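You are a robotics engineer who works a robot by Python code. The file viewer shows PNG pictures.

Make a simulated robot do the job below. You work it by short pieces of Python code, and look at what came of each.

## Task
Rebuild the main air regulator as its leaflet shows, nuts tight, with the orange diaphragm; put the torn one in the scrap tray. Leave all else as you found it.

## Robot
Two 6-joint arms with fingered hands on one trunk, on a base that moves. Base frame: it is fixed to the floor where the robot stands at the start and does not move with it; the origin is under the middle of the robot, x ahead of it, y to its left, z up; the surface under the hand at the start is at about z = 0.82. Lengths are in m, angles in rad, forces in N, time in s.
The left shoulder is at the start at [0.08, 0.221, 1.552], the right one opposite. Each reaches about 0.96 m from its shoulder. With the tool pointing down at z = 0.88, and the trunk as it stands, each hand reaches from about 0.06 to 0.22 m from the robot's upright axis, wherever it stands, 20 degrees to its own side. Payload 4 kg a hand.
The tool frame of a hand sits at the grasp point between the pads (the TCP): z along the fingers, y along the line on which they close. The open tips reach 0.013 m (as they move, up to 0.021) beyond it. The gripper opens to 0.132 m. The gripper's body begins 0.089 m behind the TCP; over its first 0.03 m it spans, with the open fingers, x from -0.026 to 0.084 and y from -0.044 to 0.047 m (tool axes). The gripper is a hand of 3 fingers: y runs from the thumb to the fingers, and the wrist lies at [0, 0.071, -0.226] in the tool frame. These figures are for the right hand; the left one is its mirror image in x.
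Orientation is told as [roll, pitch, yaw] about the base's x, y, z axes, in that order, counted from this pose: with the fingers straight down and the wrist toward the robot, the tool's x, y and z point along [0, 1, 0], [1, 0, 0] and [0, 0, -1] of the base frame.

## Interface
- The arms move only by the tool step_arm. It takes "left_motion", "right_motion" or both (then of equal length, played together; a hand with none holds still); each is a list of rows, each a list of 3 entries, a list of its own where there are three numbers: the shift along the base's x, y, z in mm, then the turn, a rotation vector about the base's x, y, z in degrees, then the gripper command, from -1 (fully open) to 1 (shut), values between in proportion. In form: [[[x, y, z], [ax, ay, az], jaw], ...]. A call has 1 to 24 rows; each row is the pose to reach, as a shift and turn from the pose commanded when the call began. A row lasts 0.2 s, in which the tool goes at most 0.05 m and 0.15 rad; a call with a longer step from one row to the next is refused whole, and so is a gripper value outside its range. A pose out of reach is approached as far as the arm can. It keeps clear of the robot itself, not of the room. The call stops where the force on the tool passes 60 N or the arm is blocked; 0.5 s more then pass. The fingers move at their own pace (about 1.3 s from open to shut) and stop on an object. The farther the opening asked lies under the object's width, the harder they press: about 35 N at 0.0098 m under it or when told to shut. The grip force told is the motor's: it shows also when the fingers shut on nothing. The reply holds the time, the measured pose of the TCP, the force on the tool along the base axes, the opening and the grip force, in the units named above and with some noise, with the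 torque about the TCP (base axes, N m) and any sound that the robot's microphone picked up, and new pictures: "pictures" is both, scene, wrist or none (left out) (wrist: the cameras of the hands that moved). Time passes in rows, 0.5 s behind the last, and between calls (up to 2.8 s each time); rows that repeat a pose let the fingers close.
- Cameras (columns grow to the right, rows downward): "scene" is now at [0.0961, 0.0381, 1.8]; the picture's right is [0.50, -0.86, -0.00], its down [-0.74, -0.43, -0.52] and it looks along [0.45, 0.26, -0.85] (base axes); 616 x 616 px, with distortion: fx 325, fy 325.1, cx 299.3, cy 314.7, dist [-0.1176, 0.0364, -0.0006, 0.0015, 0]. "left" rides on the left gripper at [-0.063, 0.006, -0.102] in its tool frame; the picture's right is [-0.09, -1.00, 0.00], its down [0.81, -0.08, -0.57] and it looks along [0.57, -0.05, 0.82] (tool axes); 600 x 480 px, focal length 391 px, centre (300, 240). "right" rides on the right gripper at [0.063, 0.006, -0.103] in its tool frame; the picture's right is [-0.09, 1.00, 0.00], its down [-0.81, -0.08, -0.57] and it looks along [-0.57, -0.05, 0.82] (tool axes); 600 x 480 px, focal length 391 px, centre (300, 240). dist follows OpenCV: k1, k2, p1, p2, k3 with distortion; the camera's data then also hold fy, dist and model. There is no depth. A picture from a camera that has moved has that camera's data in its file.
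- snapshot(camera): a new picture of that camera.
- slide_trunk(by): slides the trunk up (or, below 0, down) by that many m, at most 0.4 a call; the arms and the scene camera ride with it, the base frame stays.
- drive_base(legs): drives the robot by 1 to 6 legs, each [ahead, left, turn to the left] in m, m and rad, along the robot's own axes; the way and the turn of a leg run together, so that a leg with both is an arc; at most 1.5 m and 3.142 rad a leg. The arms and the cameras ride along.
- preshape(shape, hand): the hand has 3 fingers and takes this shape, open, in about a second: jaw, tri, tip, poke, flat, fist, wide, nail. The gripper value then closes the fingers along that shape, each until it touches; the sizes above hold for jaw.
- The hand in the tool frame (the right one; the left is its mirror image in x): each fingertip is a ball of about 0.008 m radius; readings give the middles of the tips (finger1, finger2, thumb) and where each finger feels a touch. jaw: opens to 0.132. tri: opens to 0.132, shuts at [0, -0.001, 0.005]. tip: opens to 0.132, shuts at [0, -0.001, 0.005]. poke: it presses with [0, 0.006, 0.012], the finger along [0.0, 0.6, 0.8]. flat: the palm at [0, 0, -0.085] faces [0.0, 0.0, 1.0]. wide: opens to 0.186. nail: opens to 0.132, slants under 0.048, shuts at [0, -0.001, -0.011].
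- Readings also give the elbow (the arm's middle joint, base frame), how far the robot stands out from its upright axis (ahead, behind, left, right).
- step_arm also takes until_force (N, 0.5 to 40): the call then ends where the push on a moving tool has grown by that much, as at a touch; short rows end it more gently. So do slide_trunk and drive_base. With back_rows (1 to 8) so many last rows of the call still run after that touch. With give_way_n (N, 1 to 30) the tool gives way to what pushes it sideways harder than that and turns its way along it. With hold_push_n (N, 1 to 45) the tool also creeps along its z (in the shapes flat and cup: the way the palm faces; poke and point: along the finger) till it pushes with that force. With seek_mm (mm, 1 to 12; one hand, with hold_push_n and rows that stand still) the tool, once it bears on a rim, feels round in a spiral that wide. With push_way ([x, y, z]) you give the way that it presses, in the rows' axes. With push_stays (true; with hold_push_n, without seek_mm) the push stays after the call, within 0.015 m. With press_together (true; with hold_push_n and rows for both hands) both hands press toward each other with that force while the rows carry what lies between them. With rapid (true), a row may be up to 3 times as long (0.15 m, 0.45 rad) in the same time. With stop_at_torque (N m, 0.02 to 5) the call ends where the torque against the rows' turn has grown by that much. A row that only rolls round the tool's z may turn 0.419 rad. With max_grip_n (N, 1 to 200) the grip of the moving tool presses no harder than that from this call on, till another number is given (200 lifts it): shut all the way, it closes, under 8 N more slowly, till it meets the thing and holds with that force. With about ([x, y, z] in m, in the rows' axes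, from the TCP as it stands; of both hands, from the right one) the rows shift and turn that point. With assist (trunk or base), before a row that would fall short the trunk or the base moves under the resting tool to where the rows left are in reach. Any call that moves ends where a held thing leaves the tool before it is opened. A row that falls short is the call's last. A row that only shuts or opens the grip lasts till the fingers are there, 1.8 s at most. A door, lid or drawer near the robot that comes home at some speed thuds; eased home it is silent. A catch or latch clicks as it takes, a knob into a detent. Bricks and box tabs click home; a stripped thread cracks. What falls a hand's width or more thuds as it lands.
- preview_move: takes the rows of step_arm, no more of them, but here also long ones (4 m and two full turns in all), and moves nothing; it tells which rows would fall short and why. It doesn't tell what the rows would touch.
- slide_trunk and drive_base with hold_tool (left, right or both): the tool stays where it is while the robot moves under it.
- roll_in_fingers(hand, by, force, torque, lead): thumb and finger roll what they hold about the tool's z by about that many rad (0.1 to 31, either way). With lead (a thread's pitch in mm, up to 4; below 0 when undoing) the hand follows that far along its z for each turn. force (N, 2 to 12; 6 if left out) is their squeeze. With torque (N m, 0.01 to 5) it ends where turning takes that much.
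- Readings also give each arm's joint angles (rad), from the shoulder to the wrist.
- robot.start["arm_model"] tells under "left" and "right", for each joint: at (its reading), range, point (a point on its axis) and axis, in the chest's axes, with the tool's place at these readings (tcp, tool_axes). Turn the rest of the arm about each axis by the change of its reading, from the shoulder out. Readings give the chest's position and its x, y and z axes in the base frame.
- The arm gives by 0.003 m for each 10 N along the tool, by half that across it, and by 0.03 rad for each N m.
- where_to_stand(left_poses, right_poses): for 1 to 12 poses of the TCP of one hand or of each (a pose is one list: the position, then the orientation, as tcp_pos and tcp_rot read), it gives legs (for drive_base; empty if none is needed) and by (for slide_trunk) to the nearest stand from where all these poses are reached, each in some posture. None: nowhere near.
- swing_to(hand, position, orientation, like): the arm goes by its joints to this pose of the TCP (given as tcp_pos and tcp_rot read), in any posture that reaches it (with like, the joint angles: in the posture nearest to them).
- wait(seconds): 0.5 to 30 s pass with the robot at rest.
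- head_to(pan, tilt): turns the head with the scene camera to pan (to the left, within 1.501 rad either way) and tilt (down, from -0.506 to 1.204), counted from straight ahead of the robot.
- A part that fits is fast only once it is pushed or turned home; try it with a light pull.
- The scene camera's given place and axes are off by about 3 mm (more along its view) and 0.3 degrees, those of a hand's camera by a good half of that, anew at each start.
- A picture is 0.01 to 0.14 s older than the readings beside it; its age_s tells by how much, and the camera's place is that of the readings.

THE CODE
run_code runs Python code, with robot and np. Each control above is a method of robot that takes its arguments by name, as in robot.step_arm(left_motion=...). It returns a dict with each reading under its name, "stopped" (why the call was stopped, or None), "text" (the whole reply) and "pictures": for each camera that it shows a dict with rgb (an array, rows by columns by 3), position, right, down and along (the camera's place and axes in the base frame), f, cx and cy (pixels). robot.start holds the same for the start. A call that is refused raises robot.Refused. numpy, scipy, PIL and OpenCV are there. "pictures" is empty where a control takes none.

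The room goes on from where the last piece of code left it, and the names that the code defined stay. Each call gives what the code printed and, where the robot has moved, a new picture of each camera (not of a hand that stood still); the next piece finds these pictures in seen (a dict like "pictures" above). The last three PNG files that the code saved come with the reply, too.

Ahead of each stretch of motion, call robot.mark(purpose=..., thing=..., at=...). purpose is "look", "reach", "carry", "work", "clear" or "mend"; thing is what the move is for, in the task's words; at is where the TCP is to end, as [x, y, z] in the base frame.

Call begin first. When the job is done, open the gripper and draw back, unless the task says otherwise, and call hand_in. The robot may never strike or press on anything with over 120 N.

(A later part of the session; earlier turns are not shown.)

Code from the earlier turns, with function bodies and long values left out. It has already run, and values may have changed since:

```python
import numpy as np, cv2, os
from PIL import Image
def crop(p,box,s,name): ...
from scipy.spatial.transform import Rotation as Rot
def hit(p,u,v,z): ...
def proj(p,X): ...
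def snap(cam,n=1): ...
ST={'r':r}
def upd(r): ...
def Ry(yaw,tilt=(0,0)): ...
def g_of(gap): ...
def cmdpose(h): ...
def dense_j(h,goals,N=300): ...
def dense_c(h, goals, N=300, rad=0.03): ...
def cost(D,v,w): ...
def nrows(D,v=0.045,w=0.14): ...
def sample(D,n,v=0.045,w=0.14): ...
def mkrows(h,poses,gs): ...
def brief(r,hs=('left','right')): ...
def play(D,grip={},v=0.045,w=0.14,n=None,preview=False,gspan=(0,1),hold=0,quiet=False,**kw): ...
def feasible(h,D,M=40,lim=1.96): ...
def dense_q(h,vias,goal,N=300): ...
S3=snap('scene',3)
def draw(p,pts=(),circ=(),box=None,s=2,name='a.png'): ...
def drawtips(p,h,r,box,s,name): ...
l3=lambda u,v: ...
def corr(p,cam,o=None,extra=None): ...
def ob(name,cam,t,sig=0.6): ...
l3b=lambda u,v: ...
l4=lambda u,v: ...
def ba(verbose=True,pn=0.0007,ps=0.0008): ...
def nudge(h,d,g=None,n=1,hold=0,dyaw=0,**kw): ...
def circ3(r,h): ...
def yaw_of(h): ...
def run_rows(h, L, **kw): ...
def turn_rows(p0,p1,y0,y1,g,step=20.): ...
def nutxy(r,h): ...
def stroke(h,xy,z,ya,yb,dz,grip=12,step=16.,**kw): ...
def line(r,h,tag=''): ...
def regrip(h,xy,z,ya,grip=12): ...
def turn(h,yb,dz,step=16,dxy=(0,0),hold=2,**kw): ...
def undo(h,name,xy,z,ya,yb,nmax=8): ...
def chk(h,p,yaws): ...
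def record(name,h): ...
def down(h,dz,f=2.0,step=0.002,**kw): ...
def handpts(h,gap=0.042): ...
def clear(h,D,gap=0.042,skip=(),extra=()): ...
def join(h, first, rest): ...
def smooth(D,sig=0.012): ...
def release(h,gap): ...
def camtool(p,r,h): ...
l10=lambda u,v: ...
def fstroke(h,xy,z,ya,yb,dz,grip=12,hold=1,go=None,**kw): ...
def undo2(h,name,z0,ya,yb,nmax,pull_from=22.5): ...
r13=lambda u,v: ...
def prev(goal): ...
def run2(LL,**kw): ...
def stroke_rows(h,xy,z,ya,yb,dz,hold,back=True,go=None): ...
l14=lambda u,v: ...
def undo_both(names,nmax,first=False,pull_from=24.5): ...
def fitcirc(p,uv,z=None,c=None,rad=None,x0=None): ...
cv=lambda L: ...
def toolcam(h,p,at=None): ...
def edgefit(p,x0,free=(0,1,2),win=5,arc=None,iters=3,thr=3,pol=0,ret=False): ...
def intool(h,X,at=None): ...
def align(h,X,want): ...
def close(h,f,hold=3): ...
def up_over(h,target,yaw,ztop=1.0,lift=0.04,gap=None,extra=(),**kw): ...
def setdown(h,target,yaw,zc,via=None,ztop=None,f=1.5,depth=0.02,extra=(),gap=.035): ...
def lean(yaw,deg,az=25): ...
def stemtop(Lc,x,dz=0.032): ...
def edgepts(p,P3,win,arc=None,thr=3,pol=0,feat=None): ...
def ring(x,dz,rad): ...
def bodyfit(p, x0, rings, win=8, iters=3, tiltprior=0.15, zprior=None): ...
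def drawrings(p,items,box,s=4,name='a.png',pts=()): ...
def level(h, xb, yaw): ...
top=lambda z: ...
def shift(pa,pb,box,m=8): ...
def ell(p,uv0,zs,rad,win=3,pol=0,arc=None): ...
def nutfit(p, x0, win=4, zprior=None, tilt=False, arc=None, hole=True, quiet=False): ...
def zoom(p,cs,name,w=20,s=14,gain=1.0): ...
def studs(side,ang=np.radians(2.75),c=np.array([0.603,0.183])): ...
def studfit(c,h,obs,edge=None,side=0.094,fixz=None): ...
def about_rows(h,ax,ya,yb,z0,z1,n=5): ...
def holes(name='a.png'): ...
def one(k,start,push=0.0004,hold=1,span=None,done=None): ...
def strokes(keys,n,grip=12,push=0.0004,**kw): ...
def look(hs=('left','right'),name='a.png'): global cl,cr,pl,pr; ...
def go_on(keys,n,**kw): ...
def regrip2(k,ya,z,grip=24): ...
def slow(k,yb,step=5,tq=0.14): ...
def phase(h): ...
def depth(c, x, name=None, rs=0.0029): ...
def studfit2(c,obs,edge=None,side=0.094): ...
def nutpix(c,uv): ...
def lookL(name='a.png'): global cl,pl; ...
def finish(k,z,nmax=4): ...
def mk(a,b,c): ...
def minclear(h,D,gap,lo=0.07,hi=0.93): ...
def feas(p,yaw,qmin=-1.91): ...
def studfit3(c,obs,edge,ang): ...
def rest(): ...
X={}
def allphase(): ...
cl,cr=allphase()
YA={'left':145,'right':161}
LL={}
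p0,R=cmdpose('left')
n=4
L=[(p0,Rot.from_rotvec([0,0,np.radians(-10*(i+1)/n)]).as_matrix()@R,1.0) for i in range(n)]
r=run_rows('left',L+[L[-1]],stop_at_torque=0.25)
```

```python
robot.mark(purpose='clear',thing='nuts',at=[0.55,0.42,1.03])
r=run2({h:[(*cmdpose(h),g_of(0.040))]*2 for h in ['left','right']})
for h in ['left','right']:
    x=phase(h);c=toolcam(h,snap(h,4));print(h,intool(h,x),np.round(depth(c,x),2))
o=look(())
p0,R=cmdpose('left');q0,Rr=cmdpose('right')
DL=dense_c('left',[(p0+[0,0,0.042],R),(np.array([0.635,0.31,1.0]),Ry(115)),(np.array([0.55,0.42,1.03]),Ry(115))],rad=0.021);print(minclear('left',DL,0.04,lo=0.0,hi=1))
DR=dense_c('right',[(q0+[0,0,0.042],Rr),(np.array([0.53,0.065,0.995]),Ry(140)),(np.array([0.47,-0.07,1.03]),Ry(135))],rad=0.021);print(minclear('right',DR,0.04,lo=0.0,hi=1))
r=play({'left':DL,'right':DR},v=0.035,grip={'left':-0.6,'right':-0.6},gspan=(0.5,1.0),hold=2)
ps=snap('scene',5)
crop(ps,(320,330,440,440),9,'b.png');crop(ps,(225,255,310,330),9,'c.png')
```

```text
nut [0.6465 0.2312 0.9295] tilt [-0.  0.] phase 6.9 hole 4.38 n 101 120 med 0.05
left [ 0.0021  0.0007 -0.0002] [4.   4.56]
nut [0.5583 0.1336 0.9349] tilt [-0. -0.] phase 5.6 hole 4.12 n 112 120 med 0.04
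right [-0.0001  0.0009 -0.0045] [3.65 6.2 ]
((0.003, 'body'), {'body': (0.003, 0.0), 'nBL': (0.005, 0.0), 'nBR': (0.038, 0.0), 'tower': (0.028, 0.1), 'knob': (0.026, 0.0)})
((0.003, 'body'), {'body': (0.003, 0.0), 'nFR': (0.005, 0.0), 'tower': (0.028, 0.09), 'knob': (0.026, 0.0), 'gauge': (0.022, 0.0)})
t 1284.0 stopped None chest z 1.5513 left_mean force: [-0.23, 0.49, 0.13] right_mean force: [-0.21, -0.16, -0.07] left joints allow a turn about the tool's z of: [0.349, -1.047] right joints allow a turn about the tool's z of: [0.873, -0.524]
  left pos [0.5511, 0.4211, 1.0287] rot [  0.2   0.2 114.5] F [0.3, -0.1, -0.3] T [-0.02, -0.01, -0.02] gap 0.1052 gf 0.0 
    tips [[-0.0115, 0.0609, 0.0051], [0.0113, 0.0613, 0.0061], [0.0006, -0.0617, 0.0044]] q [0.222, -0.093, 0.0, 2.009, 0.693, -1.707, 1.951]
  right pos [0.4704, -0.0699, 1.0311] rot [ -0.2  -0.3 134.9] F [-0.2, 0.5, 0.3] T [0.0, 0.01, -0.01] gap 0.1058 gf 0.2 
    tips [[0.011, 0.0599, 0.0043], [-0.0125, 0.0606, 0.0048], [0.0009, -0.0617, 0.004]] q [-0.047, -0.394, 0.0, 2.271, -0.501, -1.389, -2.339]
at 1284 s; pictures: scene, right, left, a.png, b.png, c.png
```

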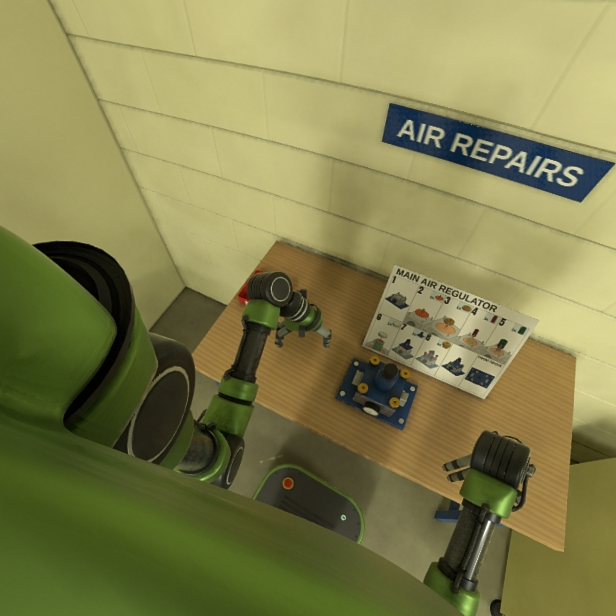

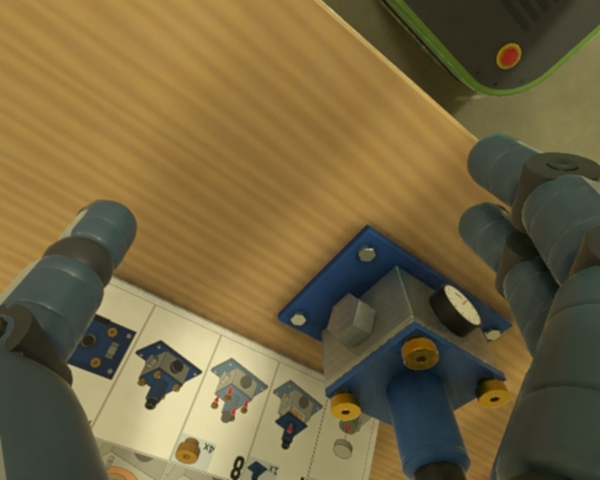

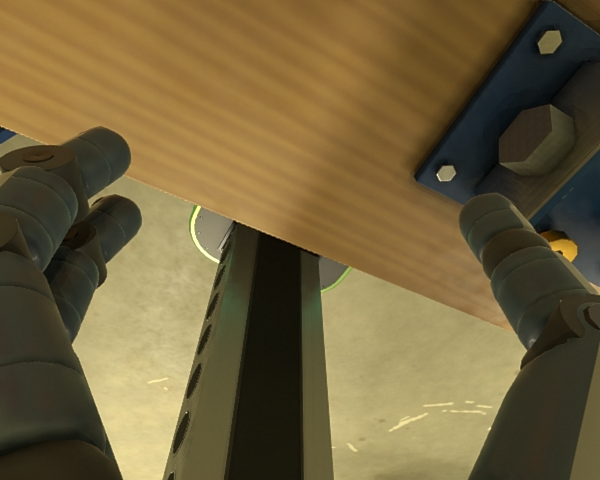

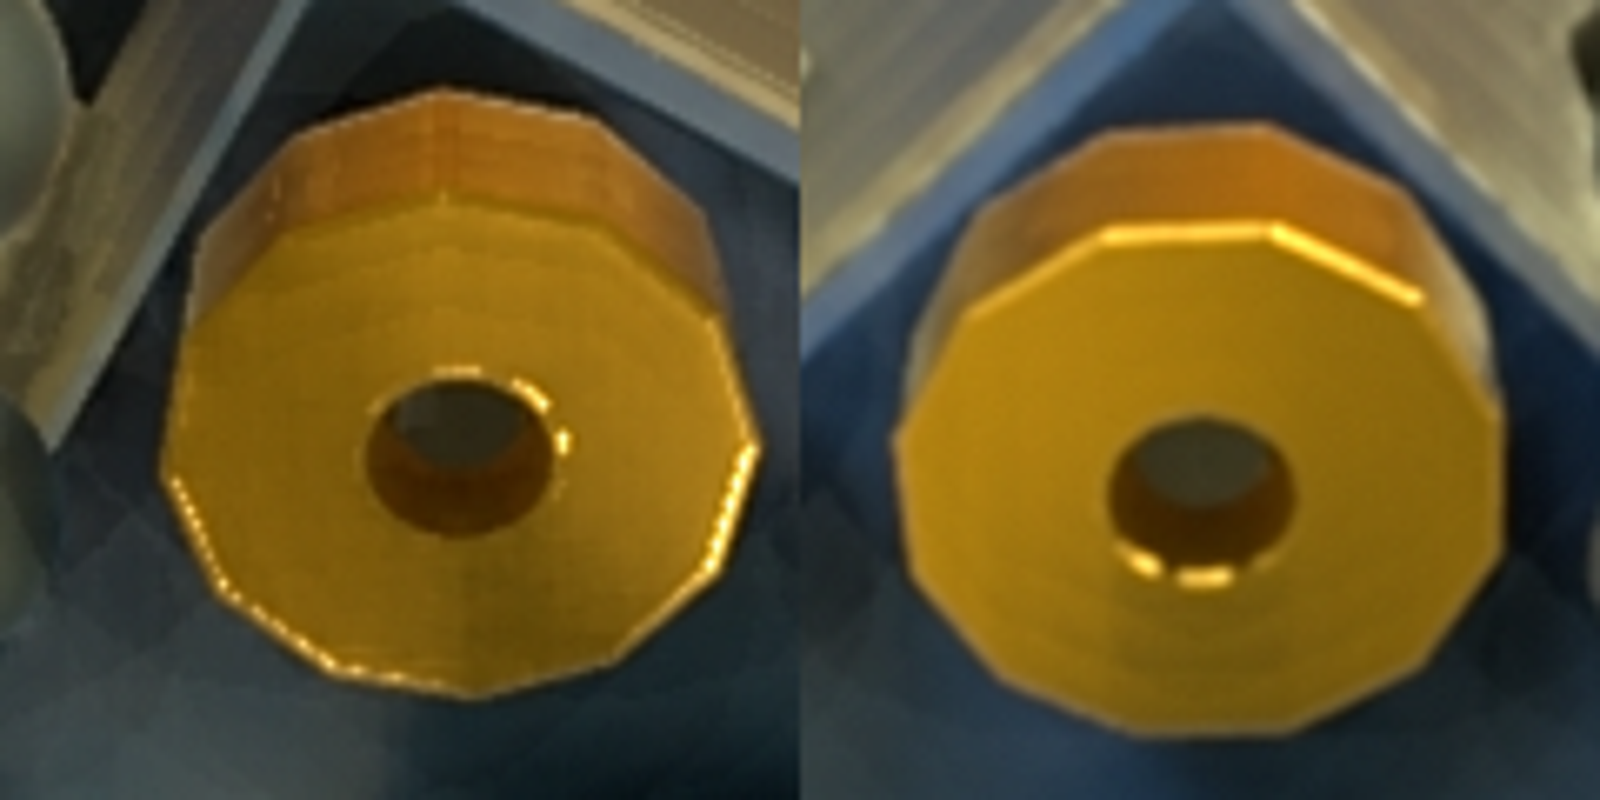

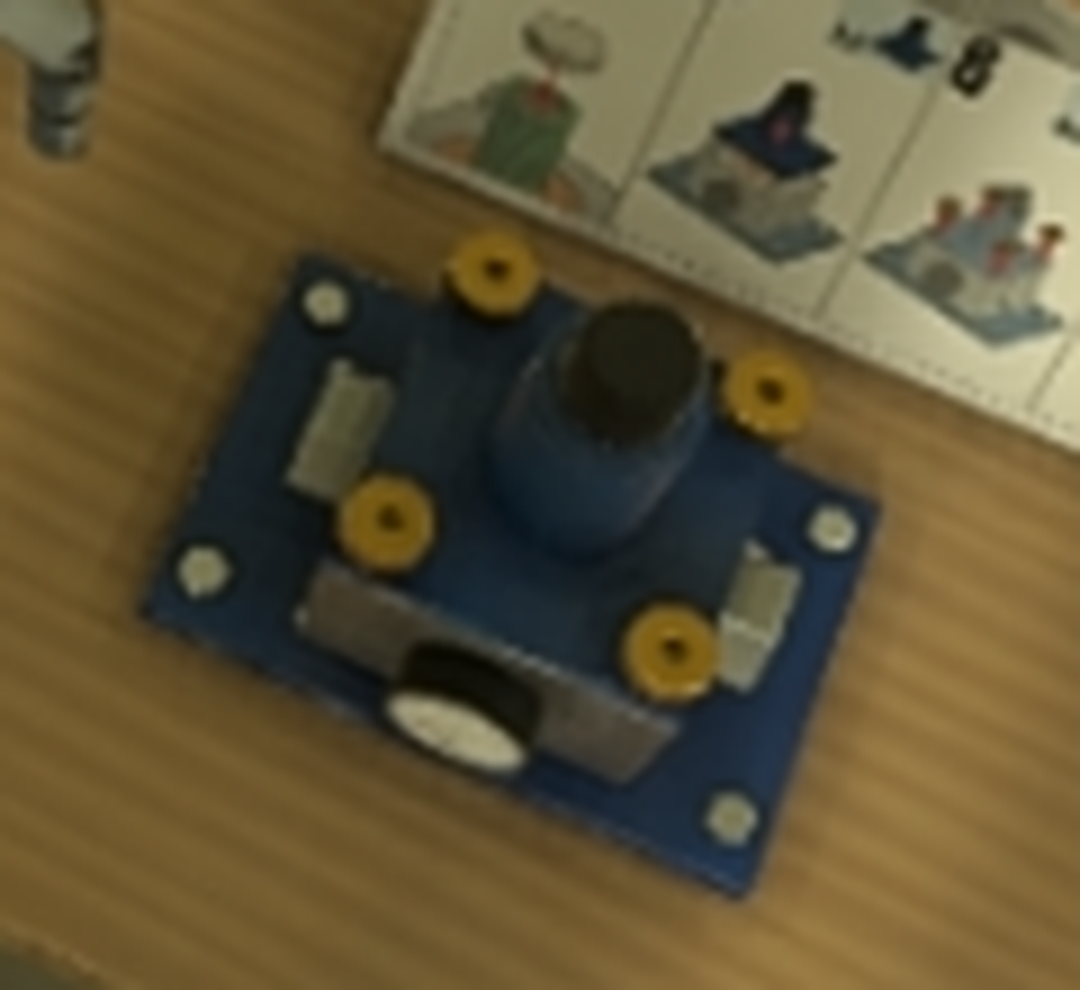

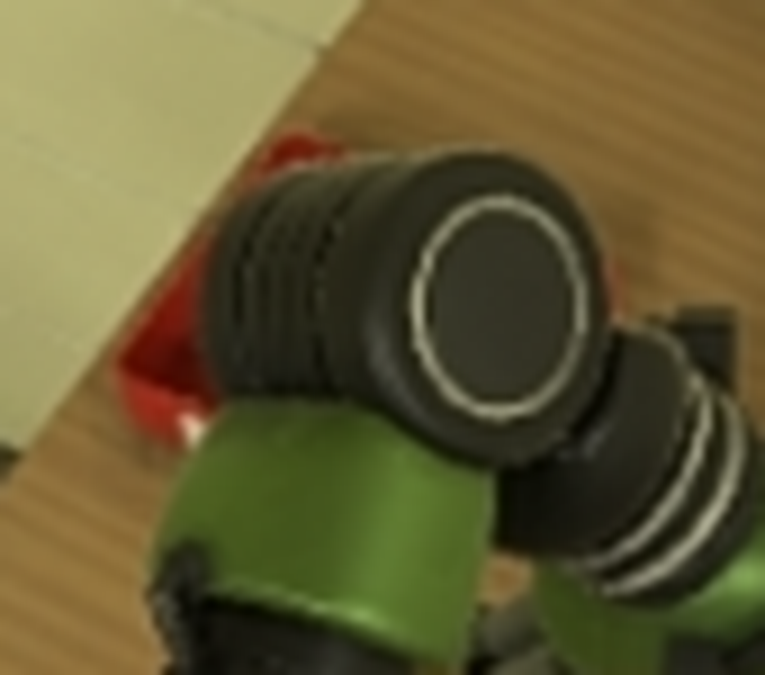

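```python
pr=snap('right',5);crop(pr,(300,240,530,470),5,'a.png')
for n in ['S3','S21','S37','S41']: print(n,np.round(globals()[n]['position'],3),np.round(globals()[n]['along'],2))
print(np.round(ps['position'],3),np.round(ps['along'],2))
im=np.hstack([S3['rgb'][220:520,170:600],ps['rgb'][220:520,170:600]]);Image.fromarray(im).resize((1720,600),Image.BICUBIC).save('b.png')
```

```text
S3 [0.203 0.225 1.8  ] [ 0.45  0.26 -0.85]
S21 [0.204 0.224 1.8  ] [ 0.45  0.26 -0.85]
S37 [0.205 0.226 1.8  ] [ 0.45  0.26 -0.85]
S41 [0.205 0.225 1.8  ] [ 0.45  0.26 -0.85]
[0.203 0.225 1.8  ] [ 0.45  0.26 -0.85]
at 1284 s; pictures: a.png, b.png
```

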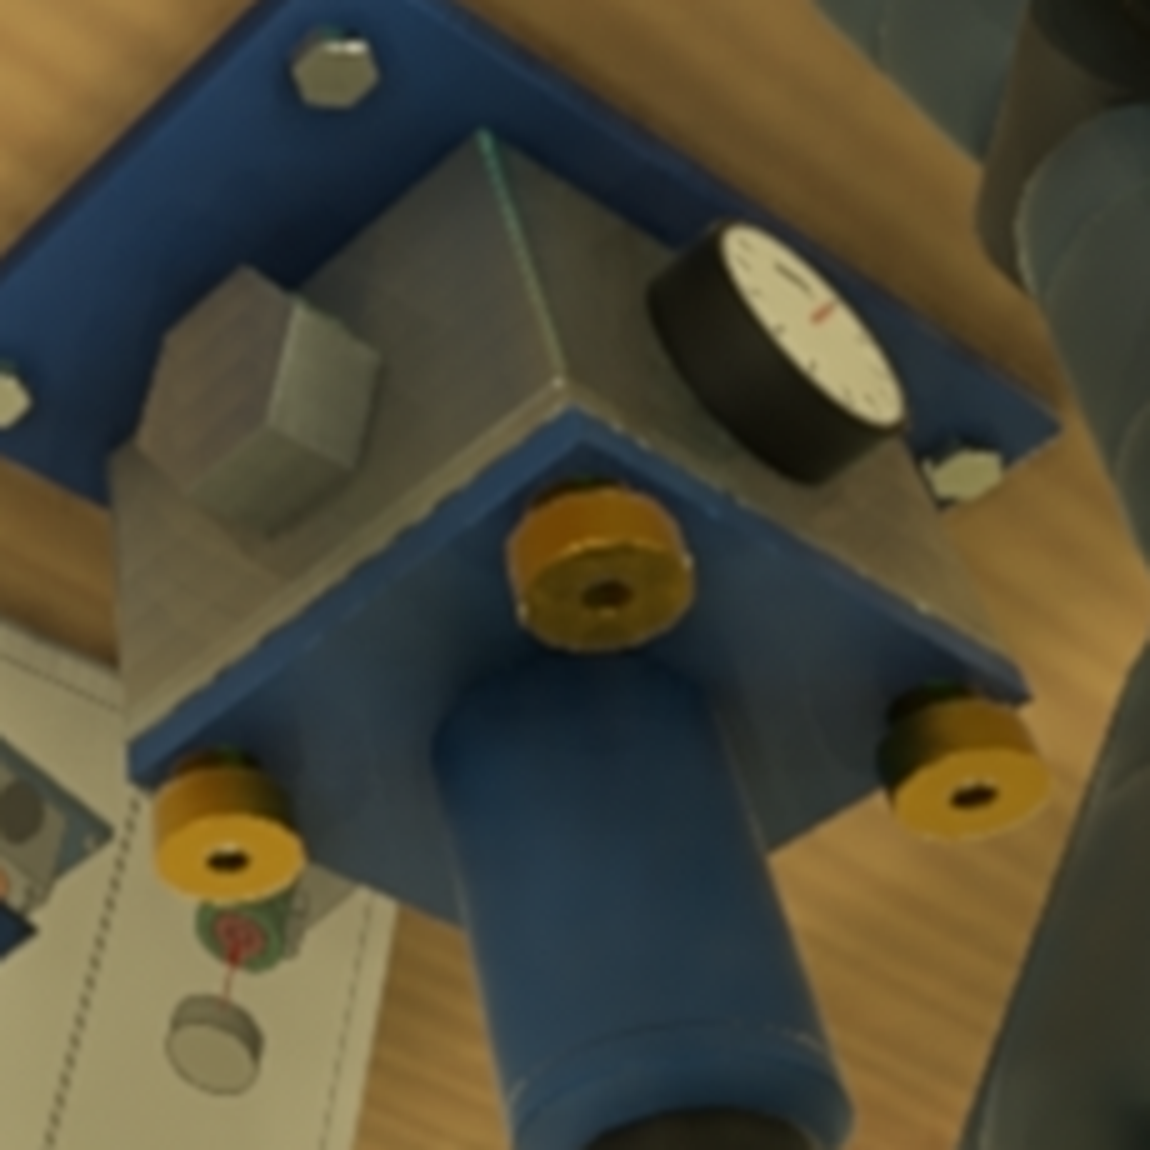

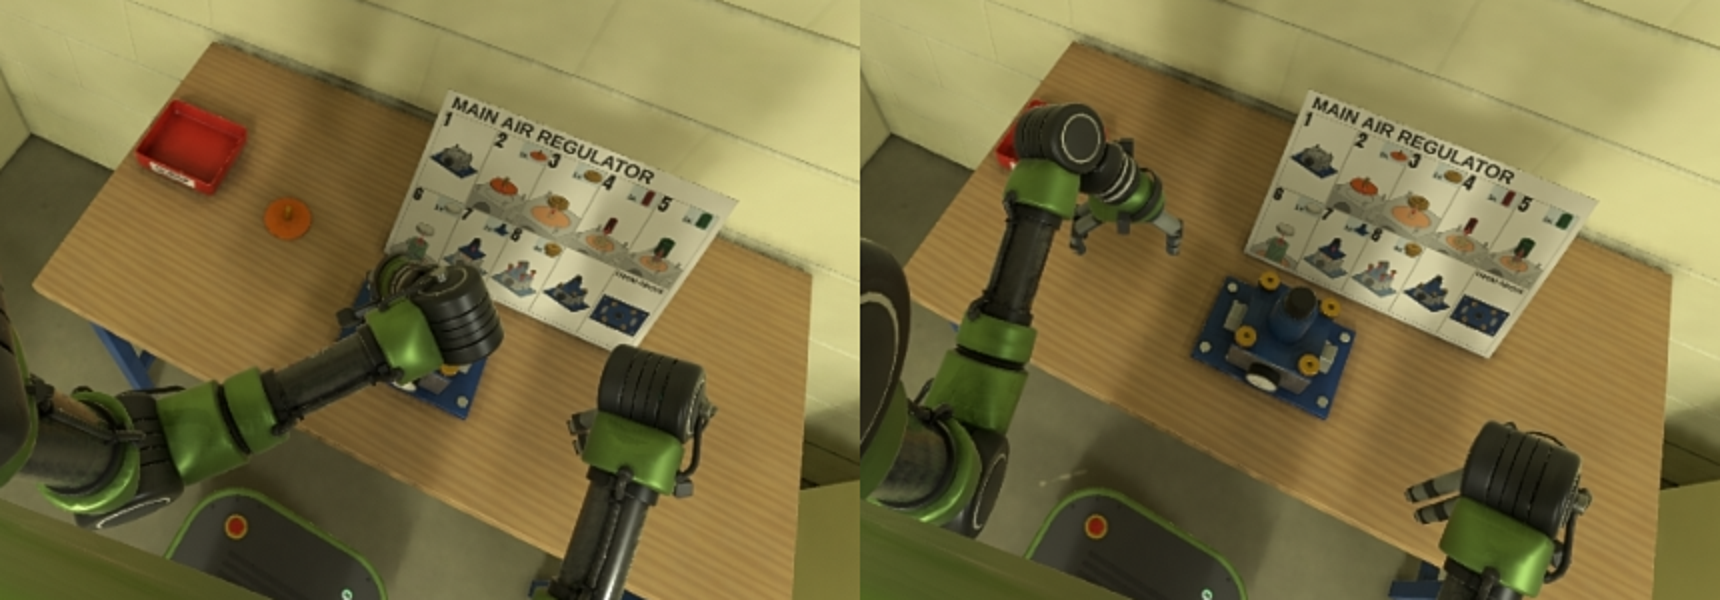

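Request:
hand_in()

```text
Handed in.
```

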